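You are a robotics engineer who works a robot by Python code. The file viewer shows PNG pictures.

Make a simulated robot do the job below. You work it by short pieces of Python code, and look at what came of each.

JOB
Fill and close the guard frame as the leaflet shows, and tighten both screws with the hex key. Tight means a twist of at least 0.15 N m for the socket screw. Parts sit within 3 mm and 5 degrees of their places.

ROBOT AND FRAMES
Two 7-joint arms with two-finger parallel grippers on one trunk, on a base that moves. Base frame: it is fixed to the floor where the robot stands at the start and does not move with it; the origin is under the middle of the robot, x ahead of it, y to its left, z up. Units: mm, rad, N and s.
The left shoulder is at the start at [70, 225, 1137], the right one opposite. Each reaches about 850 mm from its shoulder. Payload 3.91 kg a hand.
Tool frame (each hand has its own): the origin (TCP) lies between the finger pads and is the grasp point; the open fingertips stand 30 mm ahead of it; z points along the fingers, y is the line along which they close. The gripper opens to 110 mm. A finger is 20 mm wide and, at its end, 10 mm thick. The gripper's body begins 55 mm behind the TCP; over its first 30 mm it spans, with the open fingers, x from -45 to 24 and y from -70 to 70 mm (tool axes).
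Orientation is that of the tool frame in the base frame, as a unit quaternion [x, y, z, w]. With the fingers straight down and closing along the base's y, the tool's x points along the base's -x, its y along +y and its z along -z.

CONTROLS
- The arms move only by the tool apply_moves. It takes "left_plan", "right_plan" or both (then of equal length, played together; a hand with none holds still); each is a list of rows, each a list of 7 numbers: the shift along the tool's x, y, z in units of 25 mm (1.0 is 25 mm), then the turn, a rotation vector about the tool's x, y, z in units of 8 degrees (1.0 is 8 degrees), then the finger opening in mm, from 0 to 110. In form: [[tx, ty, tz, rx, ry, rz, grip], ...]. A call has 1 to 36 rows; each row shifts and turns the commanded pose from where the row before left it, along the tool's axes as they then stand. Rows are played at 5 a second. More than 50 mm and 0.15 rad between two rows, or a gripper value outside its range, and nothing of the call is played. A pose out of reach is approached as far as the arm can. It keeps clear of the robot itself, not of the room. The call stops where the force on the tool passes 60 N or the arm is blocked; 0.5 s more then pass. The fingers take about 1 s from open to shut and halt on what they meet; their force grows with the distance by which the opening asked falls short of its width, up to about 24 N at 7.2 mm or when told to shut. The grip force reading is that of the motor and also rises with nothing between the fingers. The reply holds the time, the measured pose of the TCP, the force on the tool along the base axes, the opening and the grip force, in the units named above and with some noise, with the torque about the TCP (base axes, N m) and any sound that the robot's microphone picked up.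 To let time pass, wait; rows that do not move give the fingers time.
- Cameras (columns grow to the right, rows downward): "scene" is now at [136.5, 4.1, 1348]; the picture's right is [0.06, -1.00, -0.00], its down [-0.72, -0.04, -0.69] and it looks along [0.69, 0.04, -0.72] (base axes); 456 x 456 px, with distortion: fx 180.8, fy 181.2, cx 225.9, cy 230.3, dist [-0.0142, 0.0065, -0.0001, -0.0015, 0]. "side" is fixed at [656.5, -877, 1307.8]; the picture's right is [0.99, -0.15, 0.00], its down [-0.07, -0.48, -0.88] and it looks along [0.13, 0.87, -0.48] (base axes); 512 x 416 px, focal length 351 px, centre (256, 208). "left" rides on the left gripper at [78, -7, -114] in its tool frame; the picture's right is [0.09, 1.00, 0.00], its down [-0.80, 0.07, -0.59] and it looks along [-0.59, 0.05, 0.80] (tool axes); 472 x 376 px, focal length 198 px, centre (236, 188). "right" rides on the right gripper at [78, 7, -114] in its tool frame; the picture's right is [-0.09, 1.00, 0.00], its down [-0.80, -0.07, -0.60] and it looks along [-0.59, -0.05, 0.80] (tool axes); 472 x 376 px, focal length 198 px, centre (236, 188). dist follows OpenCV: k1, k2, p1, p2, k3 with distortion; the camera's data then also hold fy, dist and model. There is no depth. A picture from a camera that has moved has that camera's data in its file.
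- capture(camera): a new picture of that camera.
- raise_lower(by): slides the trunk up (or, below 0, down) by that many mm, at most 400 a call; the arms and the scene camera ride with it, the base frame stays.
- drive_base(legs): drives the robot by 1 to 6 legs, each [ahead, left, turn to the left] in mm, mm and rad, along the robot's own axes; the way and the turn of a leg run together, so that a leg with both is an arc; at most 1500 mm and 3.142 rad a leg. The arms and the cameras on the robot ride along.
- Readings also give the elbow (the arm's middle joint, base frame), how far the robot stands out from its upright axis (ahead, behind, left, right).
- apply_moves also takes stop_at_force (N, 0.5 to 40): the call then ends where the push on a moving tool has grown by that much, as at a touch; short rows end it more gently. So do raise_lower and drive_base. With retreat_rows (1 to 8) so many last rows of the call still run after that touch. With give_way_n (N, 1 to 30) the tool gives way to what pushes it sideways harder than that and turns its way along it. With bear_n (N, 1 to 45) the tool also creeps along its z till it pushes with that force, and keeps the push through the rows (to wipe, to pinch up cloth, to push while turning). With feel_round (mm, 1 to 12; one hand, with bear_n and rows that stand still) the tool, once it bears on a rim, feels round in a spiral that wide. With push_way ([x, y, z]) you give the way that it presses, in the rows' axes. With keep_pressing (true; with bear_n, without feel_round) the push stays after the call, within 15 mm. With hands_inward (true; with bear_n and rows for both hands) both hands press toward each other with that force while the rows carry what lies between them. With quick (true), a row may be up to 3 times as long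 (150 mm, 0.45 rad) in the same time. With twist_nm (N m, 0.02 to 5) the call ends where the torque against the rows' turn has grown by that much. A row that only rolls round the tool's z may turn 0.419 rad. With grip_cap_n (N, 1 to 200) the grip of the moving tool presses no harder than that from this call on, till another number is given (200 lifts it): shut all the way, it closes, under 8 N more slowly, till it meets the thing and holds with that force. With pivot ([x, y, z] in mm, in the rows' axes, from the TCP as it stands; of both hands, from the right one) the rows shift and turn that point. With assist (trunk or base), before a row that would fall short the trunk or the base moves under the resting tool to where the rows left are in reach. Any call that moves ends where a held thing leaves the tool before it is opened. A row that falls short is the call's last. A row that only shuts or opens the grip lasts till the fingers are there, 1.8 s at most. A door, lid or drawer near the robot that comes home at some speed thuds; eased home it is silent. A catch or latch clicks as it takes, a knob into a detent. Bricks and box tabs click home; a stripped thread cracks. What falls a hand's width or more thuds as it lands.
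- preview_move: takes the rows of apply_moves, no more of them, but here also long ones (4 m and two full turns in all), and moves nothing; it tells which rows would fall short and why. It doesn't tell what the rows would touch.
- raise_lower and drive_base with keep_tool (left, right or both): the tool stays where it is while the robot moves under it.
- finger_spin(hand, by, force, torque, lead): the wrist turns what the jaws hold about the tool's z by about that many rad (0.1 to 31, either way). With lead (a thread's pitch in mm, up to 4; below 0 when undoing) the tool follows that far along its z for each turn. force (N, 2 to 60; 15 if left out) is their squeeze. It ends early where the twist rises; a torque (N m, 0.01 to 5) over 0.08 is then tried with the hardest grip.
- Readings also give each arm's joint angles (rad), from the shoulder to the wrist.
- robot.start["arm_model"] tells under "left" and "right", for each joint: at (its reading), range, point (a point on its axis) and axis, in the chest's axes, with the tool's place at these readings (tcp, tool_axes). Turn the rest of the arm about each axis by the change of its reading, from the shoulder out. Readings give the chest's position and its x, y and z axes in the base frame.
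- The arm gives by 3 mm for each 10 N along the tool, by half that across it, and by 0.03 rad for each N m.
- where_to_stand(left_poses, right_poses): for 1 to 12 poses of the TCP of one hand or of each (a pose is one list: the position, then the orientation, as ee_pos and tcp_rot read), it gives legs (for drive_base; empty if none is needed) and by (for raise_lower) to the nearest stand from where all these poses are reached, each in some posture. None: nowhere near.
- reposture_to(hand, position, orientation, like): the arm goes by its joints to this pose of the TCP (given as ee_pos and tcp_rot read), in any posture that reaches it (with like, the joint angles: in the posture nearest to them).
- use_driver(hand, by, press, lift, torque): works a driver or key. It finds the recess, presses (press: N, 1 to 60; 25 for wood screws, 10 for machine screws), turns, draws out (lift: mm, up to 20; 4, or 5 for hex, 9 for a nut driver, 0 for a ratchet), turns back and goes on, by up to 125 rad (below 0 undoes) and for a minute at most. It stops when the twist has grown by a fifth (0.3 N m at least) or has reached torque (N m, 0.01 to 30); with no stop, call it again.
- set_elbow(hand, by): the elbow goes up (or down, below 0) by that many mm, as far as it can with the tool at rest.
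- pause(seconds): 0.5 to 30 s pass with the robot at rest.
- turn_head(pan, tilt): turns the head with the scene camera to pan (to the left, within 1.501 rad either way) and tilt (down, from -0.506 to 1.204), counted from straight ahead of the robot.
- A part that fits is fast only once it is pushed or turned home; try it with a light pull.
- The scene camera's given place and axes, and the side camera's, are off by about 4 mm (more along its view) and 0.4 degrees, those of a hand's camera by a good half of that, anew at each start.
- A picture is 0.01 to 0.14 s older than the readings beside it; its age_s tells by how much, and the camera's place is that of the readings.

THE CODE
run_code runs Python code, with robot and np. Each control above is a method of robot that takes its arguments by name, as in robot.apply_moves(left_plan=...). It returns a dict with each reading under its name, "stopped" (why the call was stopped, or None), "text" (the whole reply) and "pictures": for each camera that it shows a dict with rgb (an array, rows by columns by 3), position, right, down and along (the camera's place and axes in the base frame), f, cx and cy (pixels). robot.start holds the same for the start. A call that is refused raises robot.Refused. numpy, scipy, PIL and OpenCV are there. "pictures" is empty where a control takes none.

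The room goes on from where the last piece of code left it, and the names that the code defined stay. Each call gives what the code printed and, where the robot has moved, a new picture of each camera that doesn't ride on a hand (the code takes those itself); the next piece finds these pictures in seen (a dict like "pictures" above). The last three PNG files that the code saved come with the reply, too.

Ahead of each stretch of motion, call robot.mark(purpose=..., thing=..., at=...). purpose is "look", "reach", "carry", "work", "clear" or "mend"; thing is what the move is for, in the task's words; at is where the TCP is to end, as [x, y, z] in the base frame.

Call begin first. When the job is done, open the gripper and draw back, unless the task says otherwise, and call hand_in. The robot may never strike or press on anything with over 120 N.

Request:
begin()

```text
The code runs in /workdir/runs/start0.
time_s: 0.0
left_ee_pos: [586.0, 187.8, 1126.9]
left_tcp_rot: [0.0, 1.0, 0.001, 0.0]
left_wrist_force: [-0.1, -0.5, -0.4]
left_torque: [-0.03, -0.03, 0.0]
left_opening: 109.9
left_grip_force: 0.0
left_joint angles: [2.405, 0.101, -2.536, 1.016, -1.463, 1.107, 2.108]
left_elbow: [285.8, 246.4, 1348.4]
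right_ee_pos: [420.4, -290.6, 1148.0]
right_tcp_rot: [0.0, 1.0, 0.0, -0.001]
right_wrist_force: [0.3, 1.5, 0.5]
right_torque: [0.0, 0.0, 0.01]
right_opening: 109.7
right_grip_force: 0.0
right_joint angles: [-0.166, 2.553, 0.511, 1.808, -1.438, 0.972, 2.238]
right_elbow: [128.6, -383.0, 1384.1]
trunk travel left (down, up): [-632.0, 308.0]
robot x, y, heading: [-1.9, -3.8, 0.002]
stands out: [636.0, 265.0, 319.0, 463.0]
chest position: [5.0, -0.0, 1135.7]
chest axes: [[1.0, 0.0, -0.004], [0.0, 1.0, 0.0007], [0.004, -0.0007, 1.0]]
head pan, tilt: [0.061, 0.805]
at 0 s; pictures: scene, side
```

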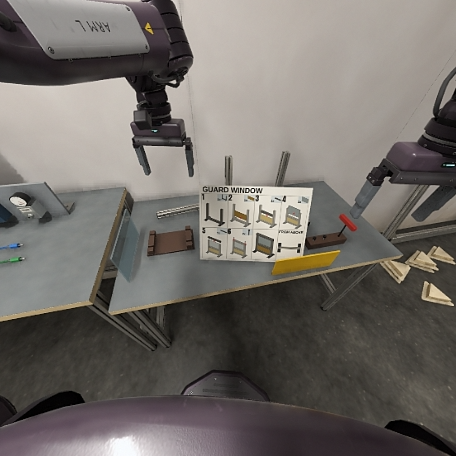

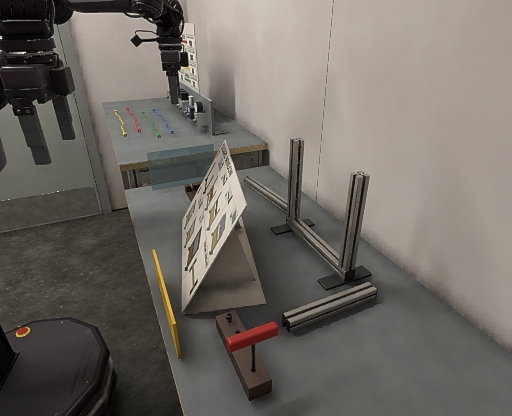

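```python
from PIL import Image
import cv2
print(robot.start.keys())
print(robot.start['arm_model'])
P={}
for c in ['scene','side','left','right']:
    r=robot.capture(camera=c); P[c]=r['pictures'][c]
    print(c,{k:(v if k!='rgb' else v.shape) for k,v in P[c].items()})
def crop(p,box,s,name):
    im=Image.fromarray(p['rgb'] if isinstance(p,dict) else p).crop(box)
    im=im.resize((int(im.width*s),int(im.height*s)),Image.BICUBIC); im.save(name)
crop(P['scene'],(190,175,320,275),8,'a.png')
crop(P['left'],(0,0,472,376),2,'b.png')
crop(P['right'],(0,0,472,376),2,'c.png')
```

```text
dict_keys(['stopped', 'text', 'time_s', 'left_ee_pos', 'left_tcp_rot', 'left_wrist_force', 'left_torque', 'left_opening', 'left_grip_force', 'left_joint angles', 'left_elbow', 'right_ee_pos', 'right_tcp_rot', 'right_wrist_force', 'right_torque', 'right_opening', 'right_grip_force', 'right_joint angles', 'right_elbow', 'trunk travel left (down, up)', 'robot x, y, heading', 'stands out', 'chest position', 'chest axes', 'head pan, tilt', 'pictures', 'arm_model'])
{'left': {'at': [2.40437, 0.1021, -2.53631, 1.01561, -1.46328, 1.10567, 2.10853], 'range': [[-1.15192, 2.96706], [-0.40143, 2.56563], [-2.56563, 2.56563], [0.03491, 2.51327], [-1.46608, 1.46608], [-2.00713, 2.00713], [-3.00197, 3.00197]], 'point': [[65.4, 155.8, 0.3], [65.4, 225.8, 0.3], [125.4, 235.0, 66.8], [278.2, 245.2, 211.9], [540.1, 131.1, 218.0], [574.7, 188.7, 184.6], [575.1, 188.6, 129.6]], 'axis': [[0.0, -1.0, 0.0007], [-0.743, 0.0005, 0.6693], [-0.6658, -0.1024, -0.739], [0.3667, 0.8178, -0.4437], [-0.2234, -0.3856, -0.8952], [-0.8586, 0.5126, -0.0066], [-0.0073, 0.0005, 1.0]], 'slides': [False, False, False, False, False, False, False], 'tcp': [576.1, 188.6, -5.4], 'tool_axes': [[-1.0, 0.0005, -0.0073], [0.0005, 1.0, -0.0005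], [0.0073, -0.0005, -1.0]]}, 'right': {'at': [-0.16511, 2.55377, 0.51208, 1.80816, -1.43885, 0.97197, 2.23664], 'range': [[-1.15192, 2.96706], [-0.40143, 2.56563], [-2.56563, 2.56563], [0.03491, 2.51327], [-1.46608, 1.46608], [-2.00713, 2.00713], [-3.00197, 3.00197]], 'point': [[65.4, -154.2, 0.6], [65.4, -224.2, 0.6], [77.5, -274.1, 74.6], [123.6, -382.3, 249.7], [371.9, -241.0, 246.7], [410.4, -289.8, 204.8], [410.8, -289.8, 149.8]], 'axis': [[0.0, -1.0, 0.0007], [-0.9871, 0.0001, 0.1603], [0.1334, -0.554, 0.8217], [-0.4061, 0.7258, 0.5553], [0.3422, -0.4426, 0.8288], [0.7865, 0.6175, 0.005], [0.0071, -0.0008, -1.0]], 'slides': [False, False, False, False, False, False, False], 'tcp': [411.8, -289.9, 14.8], 'tool_axes': [[-1.0, 0.0003, -0.0071], [0.0003, 1.0, -0.0008], [0.0071, -0.0008, -1.0]]}}
scene {'position': array([ 136.5,    4.1, 1348. ]), 'right': array([ 6.180e-02, -9.981e-01, -9.000e-04]), 'down': array([-0.7215, -0.044 , -0.691 ]), 'along': array([ 0.6896,  0.0434, -0.7229]), 'f': 180.8, 'cx': 225.9, 'cy': 230.3, 'fy': 181.2, 'dist': array([-0.0142,  0.0065, -0.0001, -0.0015,  0.    ]), 'model': 'radial', 'age_s': 0.047, 'rgb': (456, 456, 3)}
side {'position': array([ 656.5, -877. , 1307.8]), 'right': array([ 0.9881, -0.1538,  0.    ]), 'down': array([-0.0741, -0.476 , -0.8763]), 'along': array([ 0.1348,  0.8659, -0.4817]), 'f': 351.3, 'cx': 256.0, 'cy': 208.0, 'age_s': 0.018, 'rgb': (416, 512, 3)}
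left {'position': array([ 508. ,  180.9, 1240. ]), 'right': array([-0.0893,  0.996 ,  0.    ]), 'down': array([0.8007, 0.0718, 0.5947]), 'along': array([ 0.5924,  0.0532, -0.804 ]), 'f': 198.2, 'cx': 236.0, 'cy': 188.0, 'age_s': 0.03, 'rgb': (376, 472, 3)}
right {'position': array([ 344.1, -286.3, 1263. ]), 'right': array([ 8.92e-02,  9.96e-01, -3.00e-04]), 'down': array([ 0.8018, -0.0715,  0.5932]), 'along': array([ 0.5908, -0.0532, -0.805 ]), 'f': 198.2, 'cx': 236.0, 'cy': 188.0, 'age_s': 0.024, 'rgb': (376, 472, 3)}
at 0 s; pictures: a.png, b.png, c.png
```

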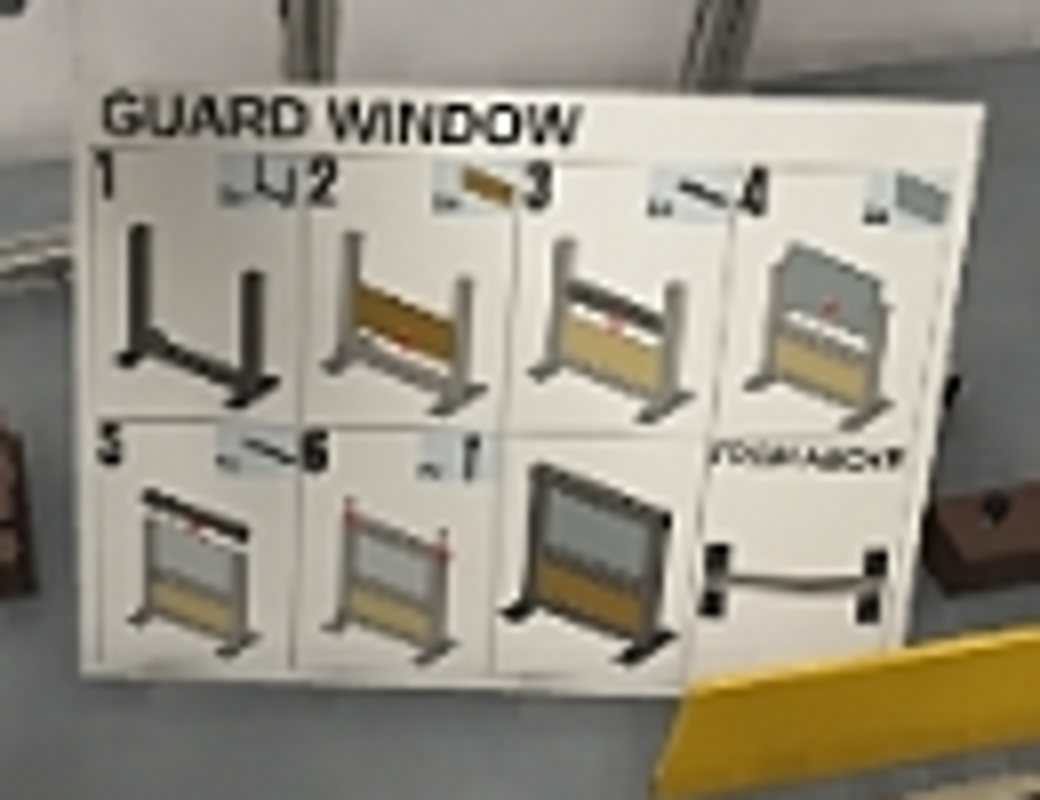

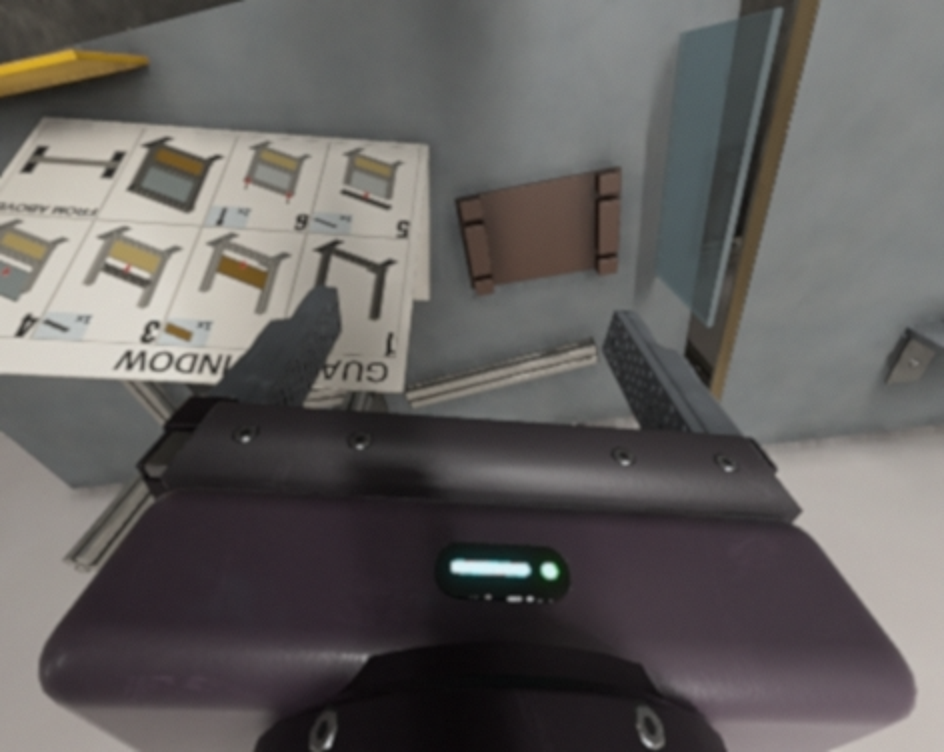

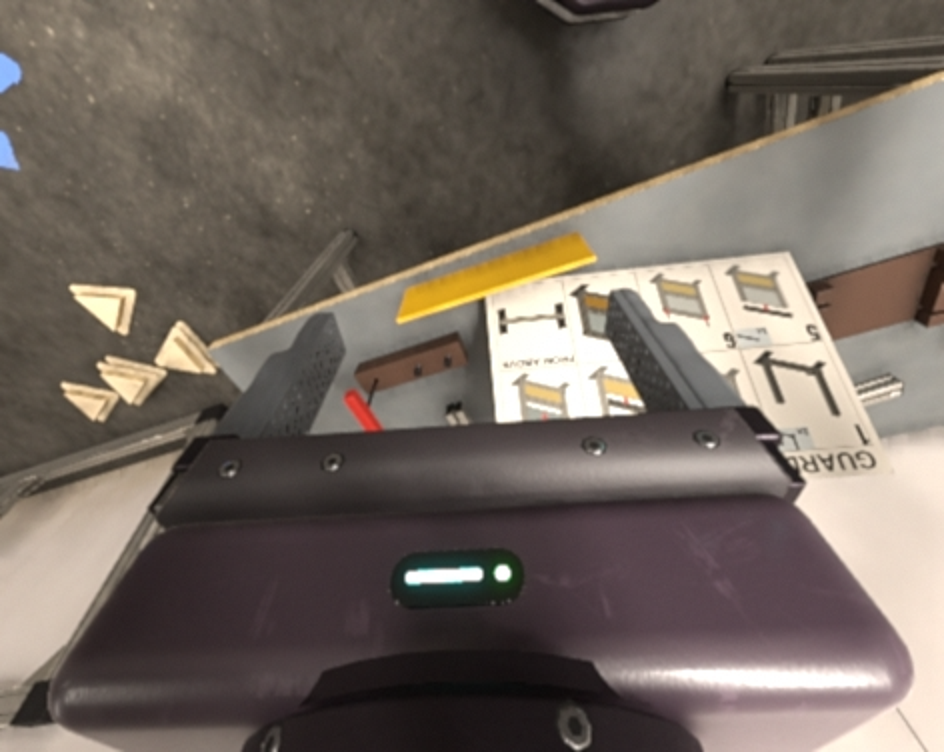

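```python
def avg(c,n=8):
    ps=[robot.capture(camera=c)['pictures'][c] for _ in range(n)]
    p=dict(ps[-1]); p['rgb']=np.mean([q['rgb'].astype(float) for q in ps],0).round().astype(np.uint8); return p
for c in ['scene','side','left','right']: P[c]=avg(c)
P0=dict(P)
crop(P['side'],(120,120,400,416),4,'a.png')
crop(P['scene'],(90,130,410,330),4,'b.png')
im=Image.fromarray(P['left']['rgb']).crop((0,50,230,210)).rotate(180); im.resize((im.width*6,im.height*6),Image.BICUBIC).save('c.png')
```

```text
at 0 s; pictures: a.png, b.png, c.png
```

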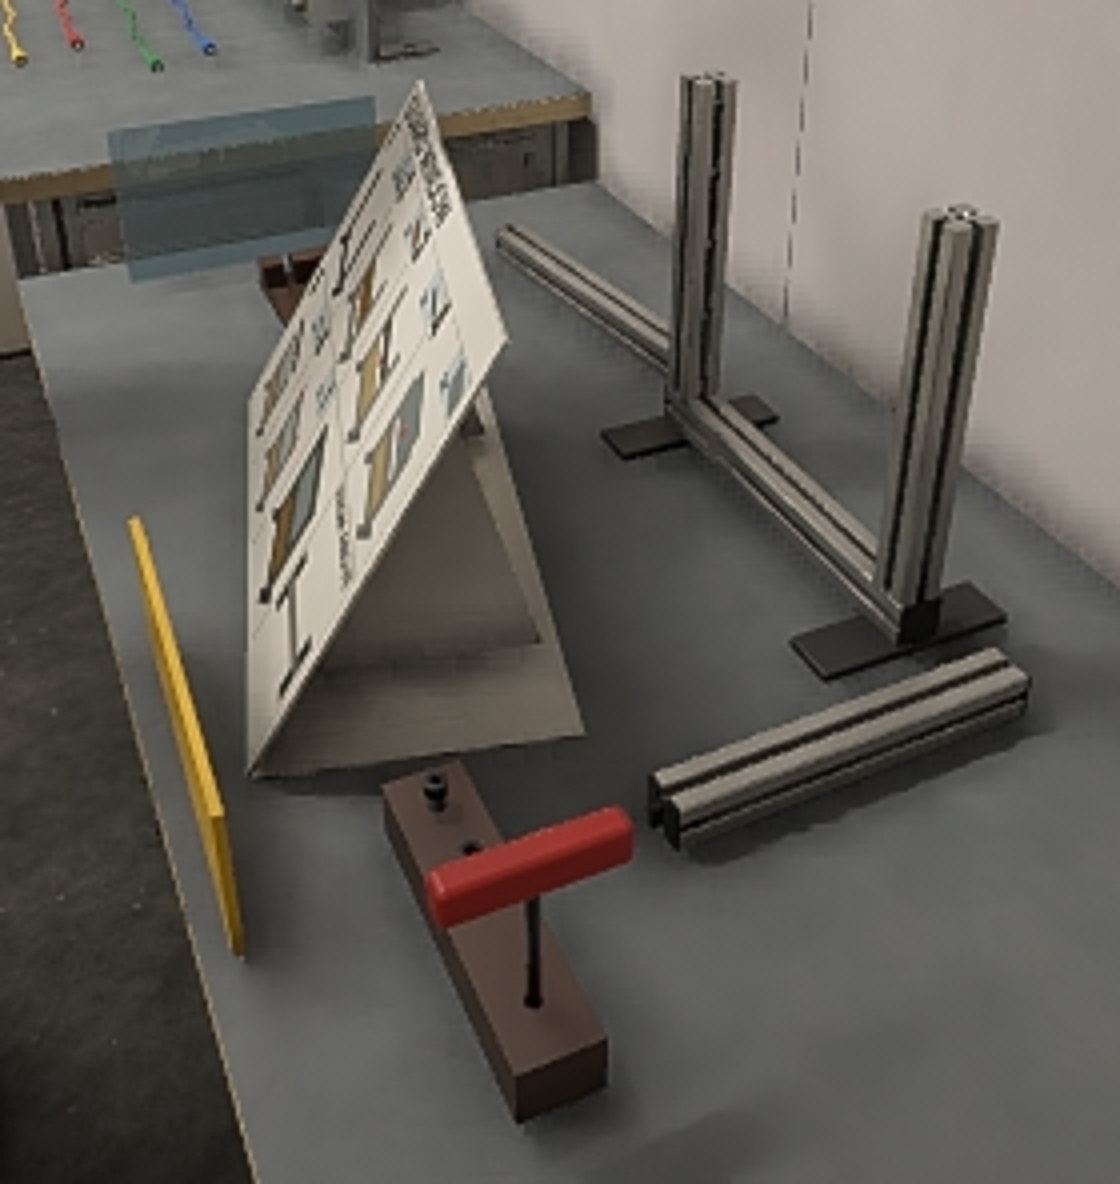

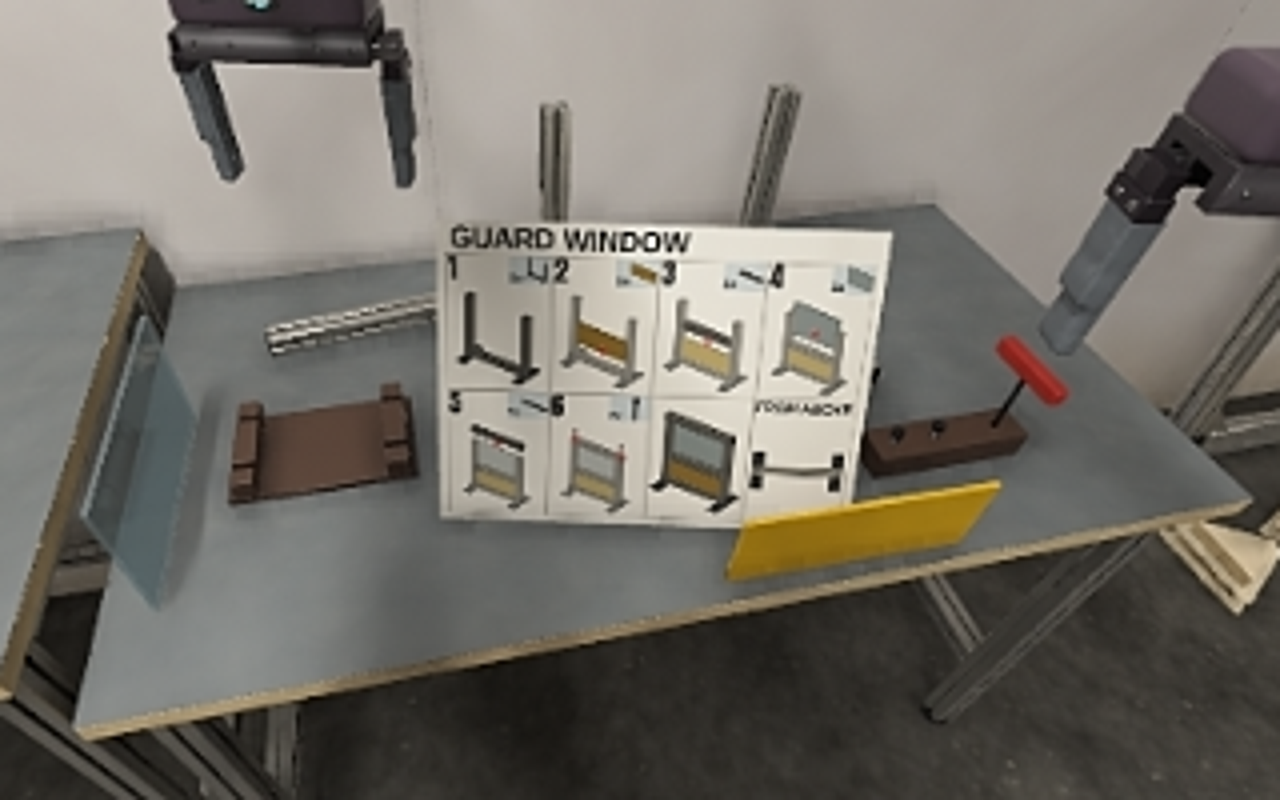

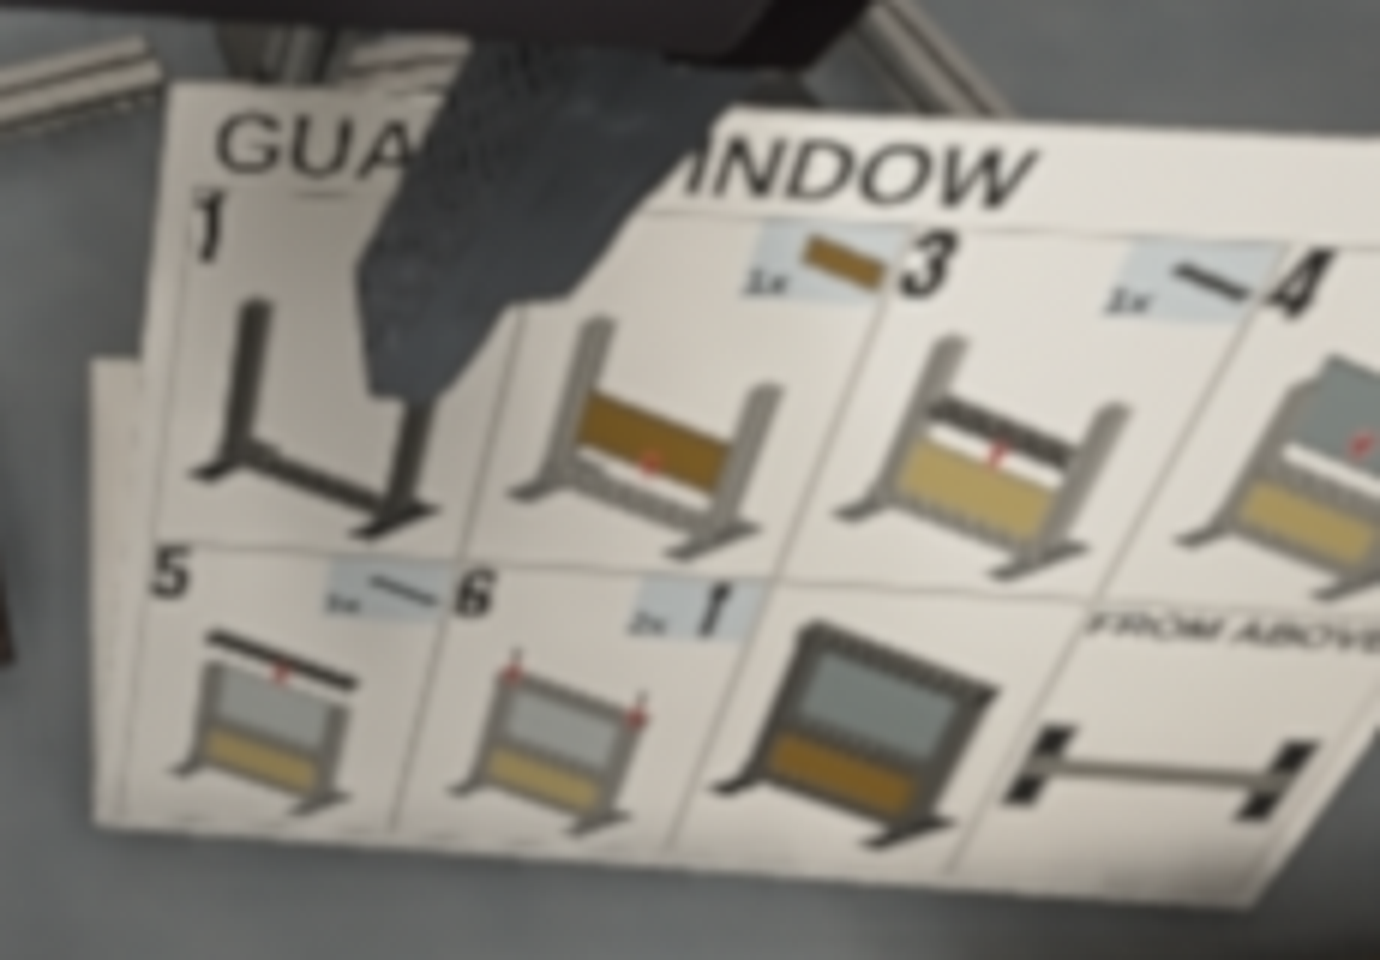

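```python
from scipy.spatial.transform import Rotation as Rot
from scipy.optimize import least_squares
np.set_printoptions(precision=2,suppress=True,linewidth=160)
def camR(p):
    R=np.array([p['right'],p['down'],p['along']],float); U,_,Vt=np.linalg.svd(R); return U@Vt
def proj(p,X):
    X=np.atleast_2d(np.array(X,float)); c=(X-p['position'])@camR(p).T
    x=c[:,0]/c[:,2]; y=c[:,1]/c[:,2]
    if 'dist' in p:
        k1,k2,p1,p2,k3=p['dist']; r2=x*x+y*y; k=1+k1*r2+k2*r2**2+k3*r2**3
        x,y=x*k+2*p1*x*y+p2*(r2+2*x*x), y*k+p1*(r2+2*y*y)+2*p2*x*y
    return np.stack([p['f']*x+p['cx'],p.get('fy',p['f'])*y+p['cy']],1)
def ray(p,uv):
    K=np.array([[p['f'],0,p['cx']],[0,p.get('fy',p['f']),p['cy']],[0,0,1]])
    q=cv2.undistortPoints(np.array([[uv]],float),K,np.array(p.get('dist',np.zeros(5)),float))[0,0]
    d=camR(p).T@np.array([q[0],q[1],1]); return np.array(p['position'],float),d/np.linalg.norm(d)
def tri(*obs):
    A=np.zeros((3,3));b=np.zeros(3)
    for p,uv in obs:
        o,d=ray(p,uv); M=np.eye(3)-np.outer(d,d); A+=M;b+=M@o
    X=np.linalg.solve(A,b)
    f=lambda X:np.concatenate([proj(p,X)[0]-uv for p,uv in obs])
    X=least_squares(f,X).x
    return X,f(X)
def onz(p,uv,z):
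    o,d=ray(p,uv); return o+d*(z-o[2])/d[2]
sd=lambda x,y:(P0['side'],np.array([120+x/4,120+y/4]))
sc=lambda x,y:(P0['scene'],np.array([90+x/4,130+y/4]))
lf=lambda x,y:(P0['left'],np.array([x/2,y/2]))
rt=lambda x,y:(P0['right'],np.array([x/2,y/2]))
for n,o in dict(yTL=[sd(135,518),sc(745,522),rt(596,259),lf(74,52)],yTR=[sd(217,812),sc(1000,481),rt(397,321)],yBR=[sd(238,957),sc(962,541),rt(405,289)],yBL=[sc(726,580),rt(580,233),lf(148,61)],
  postL=[sd(709,77),sc(554,103)],postR=[sd(961,215),sc(785,88)],
  bT1=[sd(108,132),sc(83,516),lf(779,9)],bT2=[sd(375,96),sc(145,315),lf(711,324)],bB1=[sd(132,283),sc(158,610),lf(681,34)],bB2=[sc(198,430),lf(657,275)],
  leafTL=[sd(420,80),sc(437,222),lf(403,390)],leafTR=[sd(508,342),sc(893,232)],leafBL=[sd(248,405),sc(441,518),lf(429,145),rt(790,251)],leafBR=[sd(250,775),lf(42,118),rt(485,297)],
  topbarL=[sd(505,232),sc(267,335),lf(595,349)],
  keybase=[sd(534,1000),sc(995,425)],scr1=[sd(434,782),sc(898,430),rt(448,363)],scr2=[sd(472,848),sc(938,425),rt(418,372)],
  keyA=[sd(437,880),sc(1062,392),rt(351,395)],keyB=[sd(625,812),sc(1008,340)],tableFL=[sd(20,280),sc(78,727)],tableBL=[sd(597,182),sc(175,286)]).items():
    print(n,*tri(*o))
```

```text
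yTL [ 518.22 -154.82  810.4 ] [-0.58  1.    0.72 -1.32  1.15 -1.05 -0.23  0.74]
yTR [ 578.65 -399.82  814.02] [-0.69  0.91  0.71 -1.86  1.47  0.03]
yBR [ 577.69 -402.17  718.06] [-0.94  0.96  0.24 -2.23  1.4   0.08]
yBL [ 518.97 -155.64  712.31] [ 0.61 -1.73 -0.41 -0.41  0.6  -0.55]
postL [ 915.21   41.35 1004.39] [-0.09  0.23 -0.06 -0.36]
postR [ 986.54 -218.79 1004.86] [-0.36  0.86 -0.35 -1.85]
bT1 [447.74 391.91 864.51] [-0.82  0.27  1.05  0.04  0.5   0.29]
bT2 [693.96 455.75 864.64] [-0.74  0.32 -0.02  0.4  -0.01  0.63]
bB1 [449.31 390.22 710.34] [-0.45  0.61  1.27 -0.63  0.82  0.  ]
bB2 [720.59 486.47 654.19] [-0.43 -0.02 -0.26 -0.  ]
leafTL [720.45 141.53 978.22] [-0.29  0.8  -0.3  -1.24 -0.02 -0.12]
leafTR [ 730.63 -279.53  980.65] [-0.57  0.86 -0.56 -1.86]
leafBL [569.3  137.54 714.64] [ 0.17 -0.04  0.53 -0.8   0.36 -0.23 -0.13 -0.36]
leafBR [ 584.74 -287.25  725.74] [ 0.84 -0.24 -1.08  2.04  0.64 -3.85]
topbarL [813.08 395.74 737.89] [-0.57  0.35  1.02  0.13  0.61  0.56]
keybase [ 714.6  -467.88  746.91] [-0.57  0.5  -0.81 -1.75]
scr1 [ 680.75 -349.83  766.19] [-0.35  0.67  0.66 -1.45  1.11 -0.16]
scr2 [ 694.45 -396.62  766.75] [-0.75  1.05  0.64 -2.14  1.6   0.2 ]
keyA [ 672.77 -478.73  843.38] [-1.06  1.07 -0.16 -1.99  1.21  0.87]
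keyB [ 756.27 -453.71  842.02] [-0.79  0.85 -1.1  -2.72]
tableFL [339.26 419.92 707.53] [-0.59  0.61 -0.29 -0.7 ]
tableBL [945.83 590.05 707.06] [-0.01  0.02 -0.01 -0.03]
at 0 s; pictures: none, as the robot has not moved
```

```python
g=lambda p,gam=0.6:(255*(p['rgb']/255.)**gam).astype(np.uint8)
crop(g(P0['side']),(0,0,512,416),2.5,'a.png')
crop(g(P0['scene']),(0,0,456,456),2.5,'b.png')
crop(g(P0['side'],0.7),(270,255,390,345),10,'c.png')
print(robot.start['text'])
```

```text
time_s: 0.0
left_ee_pos: [586.0, 187.8, 1126.9]
left_tcp_rot: [0.0, 1.0, 0.001, 0.0]
left_wrist_force: [-0.1, -0.5, -0.4]
left_torque: [-0.03, -0.03, 0.0]
left_opening: 109.9
left_grip_force: 0.0
left_joint angles: [2.405, 0.101, -2.536, 1.016, -1.463, 1.107, 2.108]
left_elbow: [285.8, 246.4, 1348.4]
right_ee_pos: [420.4, -290.6, 1148.0]
right_tcp_rot: [0.0, 1.0, 0.0, -0.001]
right_wrist_force: [0.3, 1.5, 0.5]
right_torque: [0.0, 0.0, 0.01]
right_opening: 109.7
right_grip_force: 0.0
right_joint angles: [-0.166, 2.553, 0.511, 1.808, -1.438, 0.972, 2.238]
right_elbow: [128.6, -383.0, 1384.1]
trunk travel left (down, up): [-632.0, 308.0]
robot x, y, heading: [-1.9, -3.8, 0.002]
stands out: [636.0, 265.0, 319.0, 463.0]
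chest position: [5.0, -0.0, 1135.7]
chest axes: [[1.0, 0.0, -0.004], [0.0, 1.0, 0.0007], [0.004, -0.0007, 1.0]]
head pan, tilt: [0.061, 0.805]
at 0 s; pictures: a.png, b.png, c.png
```

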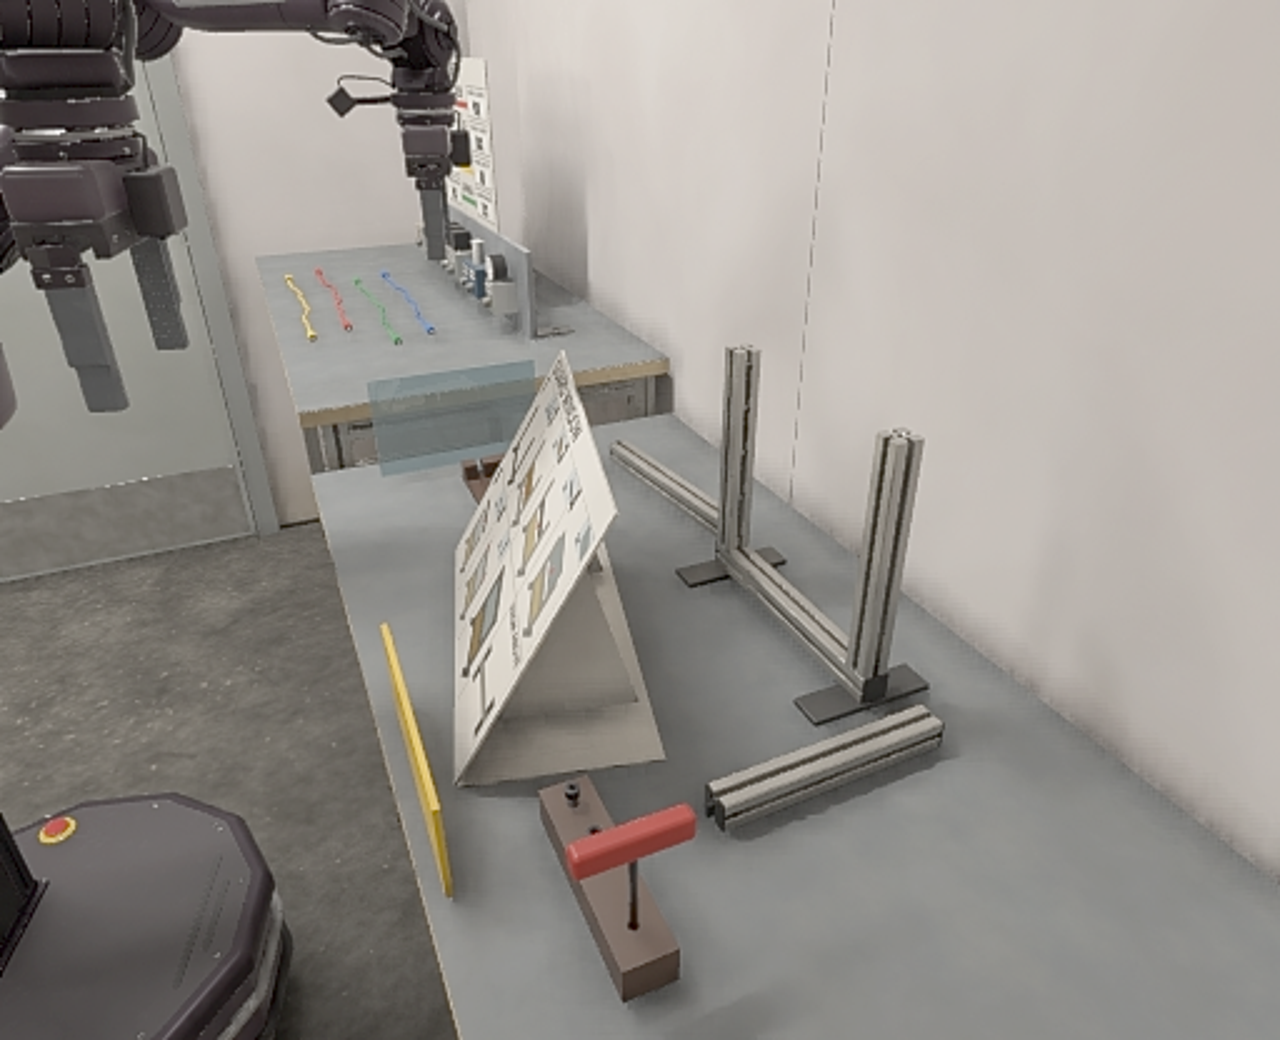

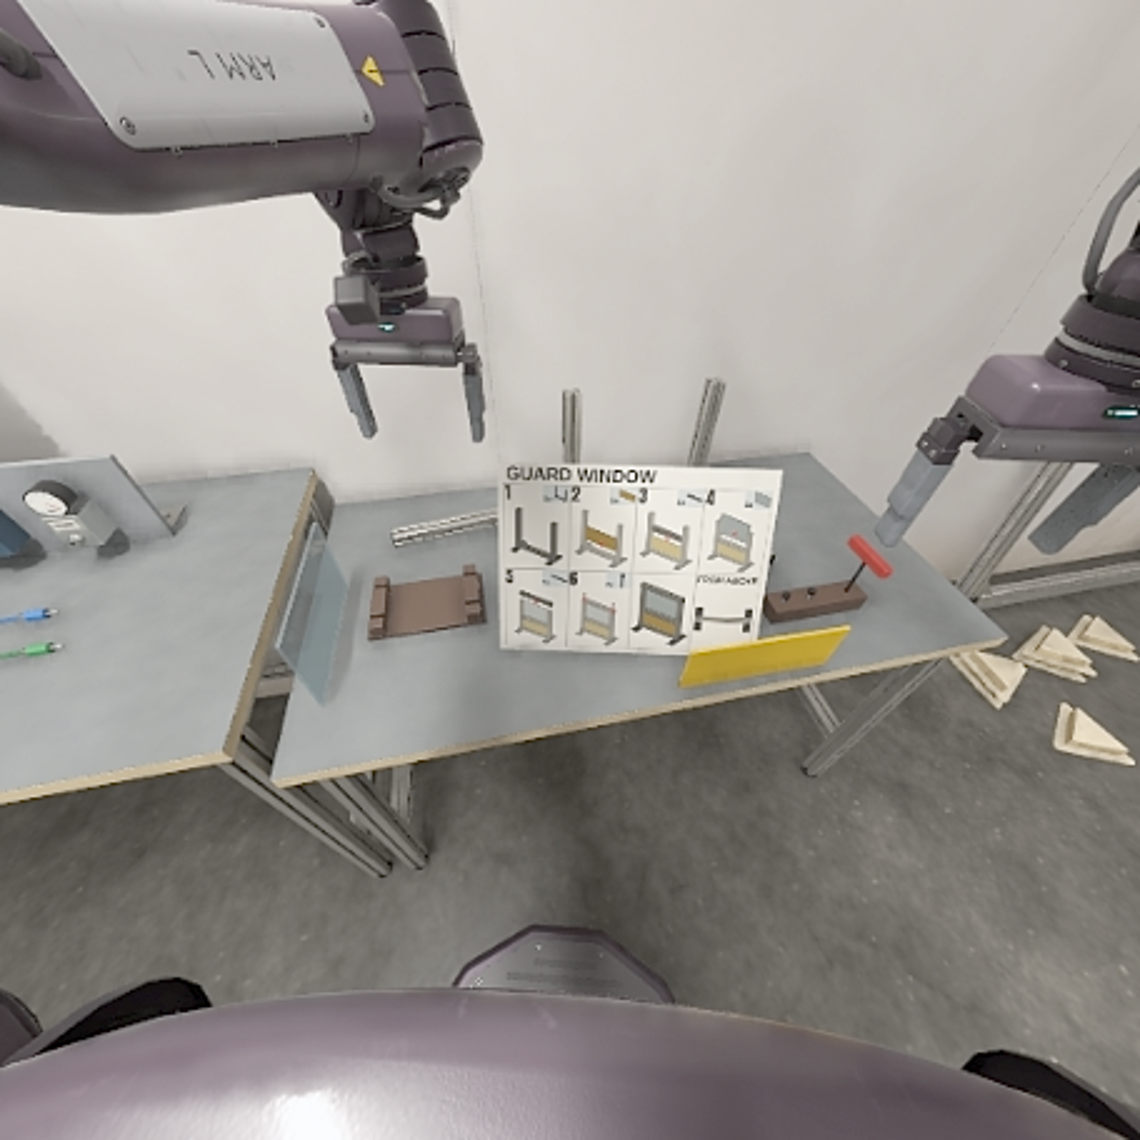

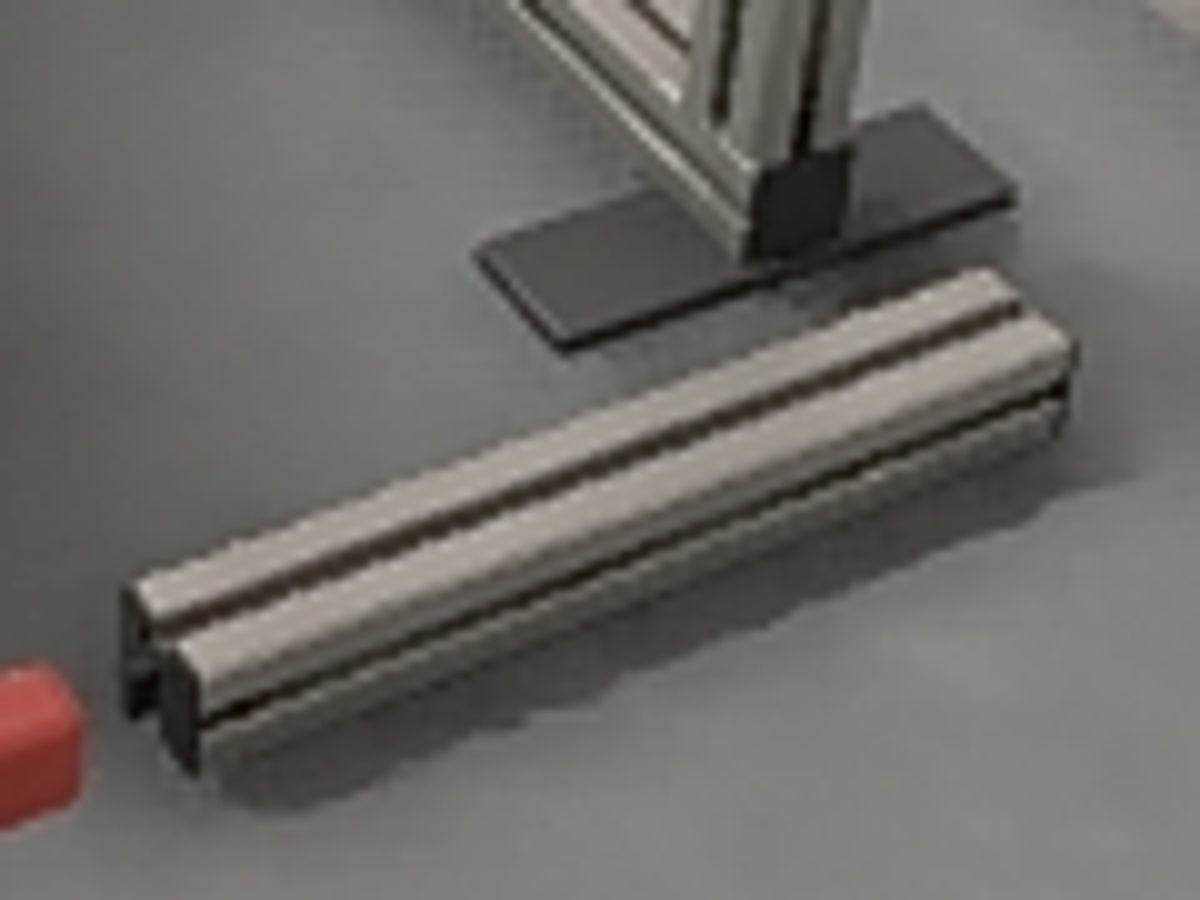

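```python
TH=np.arctan2(986.54-915.21,41.35+218.79); print(TH)
U=np.array([np.cos(TH),np.sin(TH),0]);V=np.array([-np.sin(TH),np.cos(TH),0]);Z=np.array([0,0,1.])
TM=np.array([U,V,Z])
T=lambda X:np.array(X)@TM.T      # base->table
B=lambda *x:np.array(x[0] if len(x)==1 else x,float)@TM  # table->base
def onplane(p,uv,n,c):
    o,d=ray(p,uv); n=np.array(n,float); return o+d*(c-o@n)/(d@n)
s=P0['side']
print('chest',onplane(s,(6,160),(0,1,0),0),onplane(s,(0,172),(0,1,0),0))
print('base front',tri((s,np.array([272,885])/2.5),(P0['scene'],np.array([535,926])/2.5)))
for z in (200,250,300): print(z,onz(s,(45/2.5,885/2.5),z),onz(s,(0,970/2.5),z),onz(P0['scene'],(226,370),z))
print('legs',T(onz(P0['scene'],(420/2.5,862/2.5),0)),T(onz(P0['scene'],(811/2.5,772/2.5),0)))
print('table2',T(tri(sd(592,95),sc(140,230))[0]),T(onz(P0['scene'],(225/2.5,752/2.5),830)))
print('table',[T(onz(P0['scene'],np.array(q)/2.5,710)) for q in [(272,778),(1005,636),(808,452)]])
for n,q in dict(a=(135,582),b=(200,675),c=(985,268),d=(1072,340)).items(): print('midbar',n,T(onz(s,(270+q[0]/10,255+q[1]/10),742)))
for n,q in dict(a=(475,250),b=(562,338),c=(1017,187),d=(922,105)).items(): print('foot',n,T(onz(s,(270+q[0]/10,255+q[1]/10),718)))
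AM=robot.start['arm_model']
def fk(h,q,pts=False):
    m=AM[h]; R=np.eye(3); t=np.zeros(3); out=[]
    for i in range(7):
        a=np.array(m['axis'][i]);a/=np.linalg.norm(a);p=np.array(m['point'][i])
        out.append(R@p+t)
        Ri=Rot.from_rotvec(a*(q[i]-m['at'][i])).as_matrix()
        t=t+R@(p-Ri@p); R=R@Ri
    X=R@np.array(m['tcp'])+t; Rt=R@np.array(m['tool_axes']).T
    return (X,Rt,np.array(out)) if pts else (X,Rt)
for h in AM:
    print(fk(h,[0,0,0,0.035,0,0,0],True))
```

```text
0.26762091805170996
chest [ 185.91    0.   1002.66] [163.09   0.   973.04]
base front (array([251.68,  73.97, 208.37]), array([-0.59,  0.31, -0.47, -0.76]))
200 [-83.97 134.36 200.  ] [-85.29  -3.25 200.  ] [254.88  11.17 200.  ]
250 [-50.55  88.71 250.  ] [-51.81 -42.69 250.  ] [249.73  10.86 250.  ]
300 [-17.13  43.07 300.  ] [-18.33 -82.12 300.  ] [244.57  10.55 300.  ]
legs [472.75 278.8    0.  ] [ 468.8  -839.25    0.  ]
table2 [1064.44  328.76  806.36] [421.93 310.12 830.  ]
table [array([436.8, 315.2, 710. ]), array([ 429.47, -880.29,  710.  ]), array([1041.81, -883.32,  710.  ])]
midbar a [ 683.52 -535.99  742.  ]
midbar b [ 683.58 -564.77  742.  ]
midbar c [ 919.29 -529.97  742.  ]
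midbar d [ 921.03 -558.67  742.  ]
foot a [ 827.72 -450.7   718.  ]
foot b [ 829.25 -487.23  718.  ]
foot c [ 969.92 -487.39  718.  ]
foot d [ 969.59 -449.86  718.  ]
(array([  88.02,  225.18, -850.2 ]), array([[-1.  , -0.  ,  0.04],
       [-0.  ,  1.  , -0.  ],
       [-0.04, -0.  , -1.  ]]), array([[  65.4 ,  155.8 ,    0.3 ],
       [  65.43,  225.8 ,    0.21],
       [  65.72,  225.71,  -89.82],
       [  86.5 ,  225.57, -299.76],
       [  77.66,  225.33, -585.36],
       [  80.54,  225.24, -660.35],
       [  82.75,  225.23, -715.3 ]]))
(array([  88.34, -224.74, -849.7 ]), array([[-1.  , -0.  ,  0.04],
       [-0.  ,  1.  , -0.  ],
       [-0.04, -0.  , -1.  ]]), array([[  65.4 , -154.2 ,    0.6 ],
       [  65.41, -224.2 ,    0.6 ],
       [  65.87, -224.26,  -89.47],
       [  86.73, -224.37, -299.37],
       [  77.94, -224.6 , -584.94],
       [  80.83, -224.58, -659.84],
       [  83.01, -224.65, -714.8 ]]))
at 0 s; pictures: none, as the robot has not moved
```

```python
def rod(a,t):
    K=np.array([[0,-a[2],a[1]],[a[2],0,-a[0]],[-a[1],a[0],0]]); return np.eye(3)+np.sin(t)*K+(1-np.cos(t))*K@K
MOD={h:dict(a=[np.array(a)/np.linalg.norm(a) for a in AM[h]['axis']],p=np.array(AM[h]['point']),at=np.array(AM[h]['at']),lo=np.array(AM[h]['range'])[:,0],hi=np.array(AM[h]['range'])[:,1],tcp=np.array(AM[h]['tcp']),R=Rot.from_matrix(np.array(AM[h]['tool_axes']).T).as_matrix()) for h in AM}
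def fkj(h,q):
    m=MOD[h];R=np.eye(3);t=np.zeros(3);ps=[];ax=[]
    for i in range(7):
        ps.append(R@m['p'][i]+t);ax.append(R@m['a'][i])
        Ri=rod(m['a'][i],q[i]-m['at'][i]); t=t+R@(m['p'][i]-Ri@m['p'][i]);R=R@Ri
    X=R@m['tcp']+t;ps=np.array(ps);ax=np.array(ax)
    J=np.vstack([np.cross(ax,X-ps).T/300,ax.T])
    return X,R@m['R'],J,ps
def ik(h,X,R,q0,it=80,null=0.15):
    m=MOD[h];q=np.array(q0,float);mid=(m['lo']+m['hi'])/2;hw=(m['hi']-m['lo'])/2
    for k in range(it):
        x,r,J,ps=fkj(h,q)
        e=np.r_[(X-x)/300,cv2.Rodrigues(R@r.T)[0].ravel()]
        Jp=J.T@np.linalg.inv(J@J.T+1e-3*np.eye(6))
        s_=(q-mid)/hw
        dq=Jp@e+((np.eye(7)-Jp@J)@(-null*s_**5*3) if k<it-8 else 0)
        n=np.abs(dq).max()
        if n>0.3:dq*=0.3/n
        q=np.clip(q+dq,m['lo'],m['hi'])
    x,r,J,ps=fkj(h,q); err=np.linalg.norm(np.r_[X-x,300*cv2.Rodrigues(R@r.T)[0].ravel()])
    return q,err,np.minimum(q-m['lo'],m['hi']-q).min(),ps[3]
def Rdown(yaw): return Rot.from_euler('z',yaw).as_matrix()@np.diag([-1.,1,-1])
rng=np.random.default_rng(0)
def best(h,X,R,n=8):
    out=[]
    for k in range(n):
        q0=MOD[h]['at'] if k==0 else rng.uniform(MOD[h]['lo'],MOD[h]['hi'])
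        r=ik(h,np.array(X,float),R,q0)
        if r[1]<1: out.append(r)
    out.sort(key=lambda r:-r[2]); return out
import time;t0=time.time()
hp=np.pi/2
for st in [(370,-300,1300),(370,-300,1400)]:
  print('stand',st)
  for h,n,X,y in [('right','ytop',(894,-336,1110),hp),('right','ytop',(894,-336,1110),-hp),('right','ybot',(894,-336,830),hp),('right','mid',(802,-547,745),0),('right','scr',(565,-517,790),0),('right','key',(565,-640,840),0),('right','postL',(894,-201,1150),0),('right','postR',(894,-470,1150),0),
    ('left','blue',(662,260,850),0),('left','btop',(894,-336,1160),-hp),('left','btop',(894,-336,1160),hp),('left','bbot',(894,-336,1010),-hp),('left','top',(889,18,745),-hp)]:
    o=best(h,np.array(X)-st,Rdown(y),6)
    print(h,n,round(y,2),(o[0][0],round(o[0][2],2),o[0][3]+st) if o else None)
print(time.time()-t0)
```

```text
stand (370, -300, 1300)
right ytop 1.57 None
right ytop -1.57 (array([ 2.09,  0.14, -2.12,  1.42, -1.19,  0.58, -1.9 ]), np.float64(0.28), array([ 700.32, -549.95, 1440.7 ]))
right ybot 1.57 (array([ 1.23,  0.1 , -1.74,  0.92, -1.21, -0.15,  0.82]), np.float64(0.26), array([ 717.57, -535.75, 1197.17]))
right mid 0 (array([-0.02, -0.02,  0.05,  1.47,  0.17, -1.44, -0.22]), np.float64(0.38), array([ 449.44, -518.18, 1000.27]))
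right scr 0 (array([-0.67,  0.47, -0.06,  2.12, -1.04, -1.2 ,  1.37]), np.float64(0.39), array([ 284.74, -660.03, 1078.59]))
right key 0 (array([ 0.06,  1.62, -1.04,  2.24, -0.69, -0.5 ,  1.98]), np.float64(0.27), array([ 445.89, -824.73, 1297.91]))
right postL 0 (array([ 2.04, -0.31, -2.04,  0.89, -1.39,  0.73,  2.72]), np.float64(0.07), array([ 689.75, -416.9 , 1420.02]))
right postR 0 (array([ 2.17,  0.49, -2.11,  1.55, -1.36,  0.53,  2.54]), np.float64(0.11), array([ 665.84, -651.17, 1446.36]))
left blue 0 (array([ 0.07,  1.63, -0.8 ,  1.57, -0.84,  0.05,  1.57]), np.float64(0.62), array([ 449.03,  226.2 , 1303.1 ]))
left btop -1.57 (array([ 2.17, -0.1 , -2.13,  1.21, -1.21,  0.78,  1.28]), np.float64(0.25), array([ 685.53, -120.26, 1460.78]))
left btop 1.57 (array([ 2.19, -0.1 , -2.16,  1.22, -1.17,  0.8 , -1.84]), np.float64(0.29), array([ 682.63, -121.77, 1464.77]))
left bbot -1.57 (array([ 1.77, -0.06, -2.02,  1.16, -1.22,  0.37,  1.24]), np.float64(0.24), array([ 729.39, -109.45, 1353.02]))
left top -1.57 (array([ 0.93,  0.6 , -1.4 ,  0.82, -1.06, -0.23,  0.12]), np.float64(0.41), array([ 645.99,   77.88, 1148.67]))
stand (370, -300, 1400)
right ytop 1.57 (array([ 1.8 ,  0.17, -2.02,  1.36, -1.21,  0.31,  1.19]), np.float64(0.25), array([ 728.26, -557.26, 1460.64]))
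right ytop -1.57 (array([ 1.82,  0.16, -2.06,  1.37, -1.18,  0.33, -1.93]), np.float64(0.29), array([ 727.19, -554.68, 1466.89]))
right ybot 1.57 (array([ 0.67, -0.05, -0.66,  0.59, -0.77, -1.05, -0.3 ]), np.float64(0.35), array([ 634.66, -496.98, 1177.  ]))
right mid 0 (array([ 0.12,  0.15, -0.09,  1.02, -0.37, -1.1 ,  0.4 ]), np.float64(0.56), array([ 491.13, -568.54, 1108.43]))
right scr 0 (array([-0.11,  0.9 , -0.96,  1.79, -0.57, -0.85,  1.63]), np.float64(0.72), array([ 425.09, -749.91, 1202.16]))
right key 0 (array([-0.12,  1.32, -0.96,  1.92, -0.57, -0.55,  1.73]), np.float64(0.6), array([ 436.73, -810.54, 1308.71]))
right postL 0 (array([ 2.12, -0.39, -2.52,  1.18, -0.54,  0.87, -2.92]), np.float64(0.01), array([ 676.07, -400.11, 1531.55]))
right postR 0 None
left blue 0 (array([ 0.32,  1.34, -1.12,  1.27, -0.76, -0.  ,  1.44]), np.float64(0.71), array([ 470.62,  214.09, 1322.22]))
left btop -1.57 (array([ 1.91, -0.06, -2.05,  1.21, -1.22,  0.5 ,  1.27]), np.float64(0.25), array([ 719.24, -109.9 , 1493.06]))
left btop 1.57 (array([ 1.93, -0.07, -2.08,  1.22, -1.18,  0.53, -1.85]), np.float64(0.28), array([ 717.3 , -111.84, 1498.08]))
left bbot -1.57 (array([ 1.46, -0.08, -1.9 ,  0.95, -1.25,  0.1 ,  1.06]), np.float64(0.22), array([ 730.68, -117.65, 1363.11]))
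left top -1.57 (array([ 0.58,  0.16,  0.04,  0.34, -0.19, -0.93, -1.54]), np.float64(0.31), array([ 615.07,  -26.15, 1163.9 ]))
1.8228087425231934
at 0 s; pictures: none, as the robot has not moved
```

```python
rs=[robot.capture(camera='right') for _ in range(30)]
print(rs[0]['text']); print(rs[-1]['text'])
for k in ['right_ee_pos','right_tcp_rot','right_wrist_force','right_torque','right_joint angles','robot x, y, heading','chest position','left_ee_pos','right_opening']:
    if k in rs[0]:
        a=np.array([r[k] for r in rs]); print(k,np.round(a.mean(0),4).tolist(),np.round(a.std(0),4).tolist())
for k in ['position','right','along']:
    a=np.array([r['pictures']['right'][k] for r in rs]); print(k,np.round(a.mean(0),4).tolist(),np.round(a.std(0),4).tolist())
a=np.array([r['pictures']['right']['rgb'] for r in rs]).astype(float); print(a.std(0).mean())
```

```text
taken
taken
position [344.1, -286.3, 1263.0] [0.0, 0.0, 0.0]
right [0.0892, 0.996, -0.0003] [0.0, 0.0, 0.0]
along [0.5908, -0.0532, -0.805] [0.0, 0.0, 0.0]
4.472568647301665
at 0 s; pictures: none, as the robot has not moved
```

```python
def mount(h):
    sg=1 if h=='right' else -1
    t=np.array([78.,7*sg,-114]); e=np.array([78,7*sg,0])/np.hypot(78,7); s_=0.595;c_=np.sqrt(1-s_*s_)
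    al=-e*s_+Z*c_; dn=-e*c_-Z*s_; return np.array([np.cross(dn,al),dn,al]),t
def cam2tool(h,p):
    M,t=mount(h); R=camR(p).T@M; return np.array(p['position'])-R@t,R
def pose(h): return cam2tool(h,robot.capture(camera=h)['pictures'][h])
def Rt(yaw): return Rdown(TH+yaw)
def ang(R):
    # yaw in table frame, and lean of tool z along u, v (deg)
    y=T(R[:,1]); z=T(R[:,2]); return np.degrees([np.arctan2(-y[0],y[1]),z[0],z[1]])
from scipy.interpolate import PchipInterpolator
def mkpath(X0,R0,pts,R1=None,vmax=40,wmax=0.13,n=None,blend=40,rspan=(0,1),ramp=2.5):
    pts=[np.array(X0,float)]+[np.array(p,float) for p in pts]
    dense=[pts[0]]
    for i in range(1,len(pts)-1):
        a,b,c=pts[i-1:i+2]; la=np.linalg.norm(b-a);lc=np.linalg.norm(c-b)
        p0=b+(a-b)/la*min(blend,la*(0.5 if i>1 else 0.9));p1=b+(c-b)/lc*min(blend,lc*(0.5 if i<len(pts)-2 else 0.9))
        for t in np.linspace(0,1,20): dense.append((1-t)**2*p0+2*t*(1-t)*b+t*t*p1)
    dense.append(pts[-1]);dense=np.array(dense)
    sl=np.r_[0,np.cumsum(np.linalg.norm(np.diff(dense,axis=0),axis=1)+1e-9)]
    R1=R0 if R1 is None else R1
    rv=Rot.from_matrix(R1@R0.T).as_rotvec()
    need=max(sl[-1]/vmax,np.linalg.norm(rv)/(rspan[1]-rspan[0])/wmax)
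    def prof(n): k=np.arange(n); return np.minimum(1,np.minimum(k+1,n-k)/(ramp+0.5))
    if n is None:
        n=1
        while prof(n).sum()<need:n+=1
    w=np.cumsum(prof(n));w/=w[-1];out=[]
    for s_ in w:
        X=np.array([np.interp(s_*sl[-1],sl,dense[:,j]) for j in range(3)])
        f=np.clip((s_-rspan[0])/(rspan[1]-rspan[0]),0,1)
        out.append((X,Rot.from_rotvec(rv*f).as_matrix()@R0))
    return out
def torows(X0,R0,path,grip):
    rows=[];X,R=X0,R0
    for i,(X1,R1) in enumerate(path):
        g_=grip[i] if hasattr(grip,'__len__') else grip
        rows.append([*map(float,R.T@(X1-X)/25),*map(float,Rot.from_matrix(R.T@R1).as_rotvec()/np.radians(8)),float(g_)]);X,R=X1,R1
    return rows
GR={'left':110,'right':110}
def plan(h,pts,R1=None,grip=None,**k):
    X0,R0=pose(h); return torows(X0,R0,mkpath(X0,R0,pts,R1,**k),GR[h] if grip is None else grip)
LOG=[]
def rep(r,hs=('left','right')):
    global last; last=r; LOG.append(r)
    print('t',r.get('time_s'),'stopped:',r['stopped'])
    extra=[l for l in r['text'].split('\n') if not l.startswith(('left_','right_','time_s','trunk travel','robot x','stands out','chest ','head pan'))]
    if extra: print(extra)
    for h in hs:
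        X,R=pose(h)
        print(h,'T',T(X),'ang',ang(R),'read-cam',T(np.array(r[h+'_ee_pos'])-X),'F',T(r[h+'_wrist_force']),'M',T(r[h+'_torque']),'open',r[h+'_opening'],r[h+'_grip_force'])
        print('   q',np.array(r[h+'_joint angles']),'elbow',T(r[h+'_elbow']))
def go(h,rows,**k):
    r=robot.apply_moves(**{h+'_plan':rows},**k); GR[h]=rows[-1][6]; rep(r,(h,)); return r
def prev(h,rows): print(robot.preview_move(**{h+'_plan':rows})['text'])
for h in AM: print(pose(h))
Yc=np.array([548.4,-278.1,812]); Yyaw=np.arctan2(59.6,245.8)
print(T(Yc),Yyaw)
RY=Rdown(Yyaw+hp)
X0,R0=pose('right')
p1=Yc+RY[:,0]*35+Z*176
pa=mkpath(X0,R0,[p1],RY); pb=mkpath(p1,RY,[Yc+Z*60,Yc-Z*20])
print(len(pa),len(pb)); prev('right',torows(X0,R0,pa+pb,40))
```

```text
(array([ 585.96,  187.9 , 1125.97]), array([[-1.,  0., -0.],
       [ 0.,  1.,  0.],
       [ 0.,  0., -1.]]))
(array([ 421.85, -293.3 , 1148.83]), array([[-1., -0., -0.],
       [-0.,  1., -0.],
       [ 0., -0., -1.]]))
[ 455.34 -413.22  812.  ] 0.23788250299128913
16 8
right hand would fall short: row 23, 24 (row 23: joint 1, 2 at its end (1 is at the shoulder); short by 12.0 mm and 0.0 rad; another posture of the arm reaches the last pose; with assist the robot looks for a place from which the rows are in reach)
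at 0 s; pictures: scene, side
```

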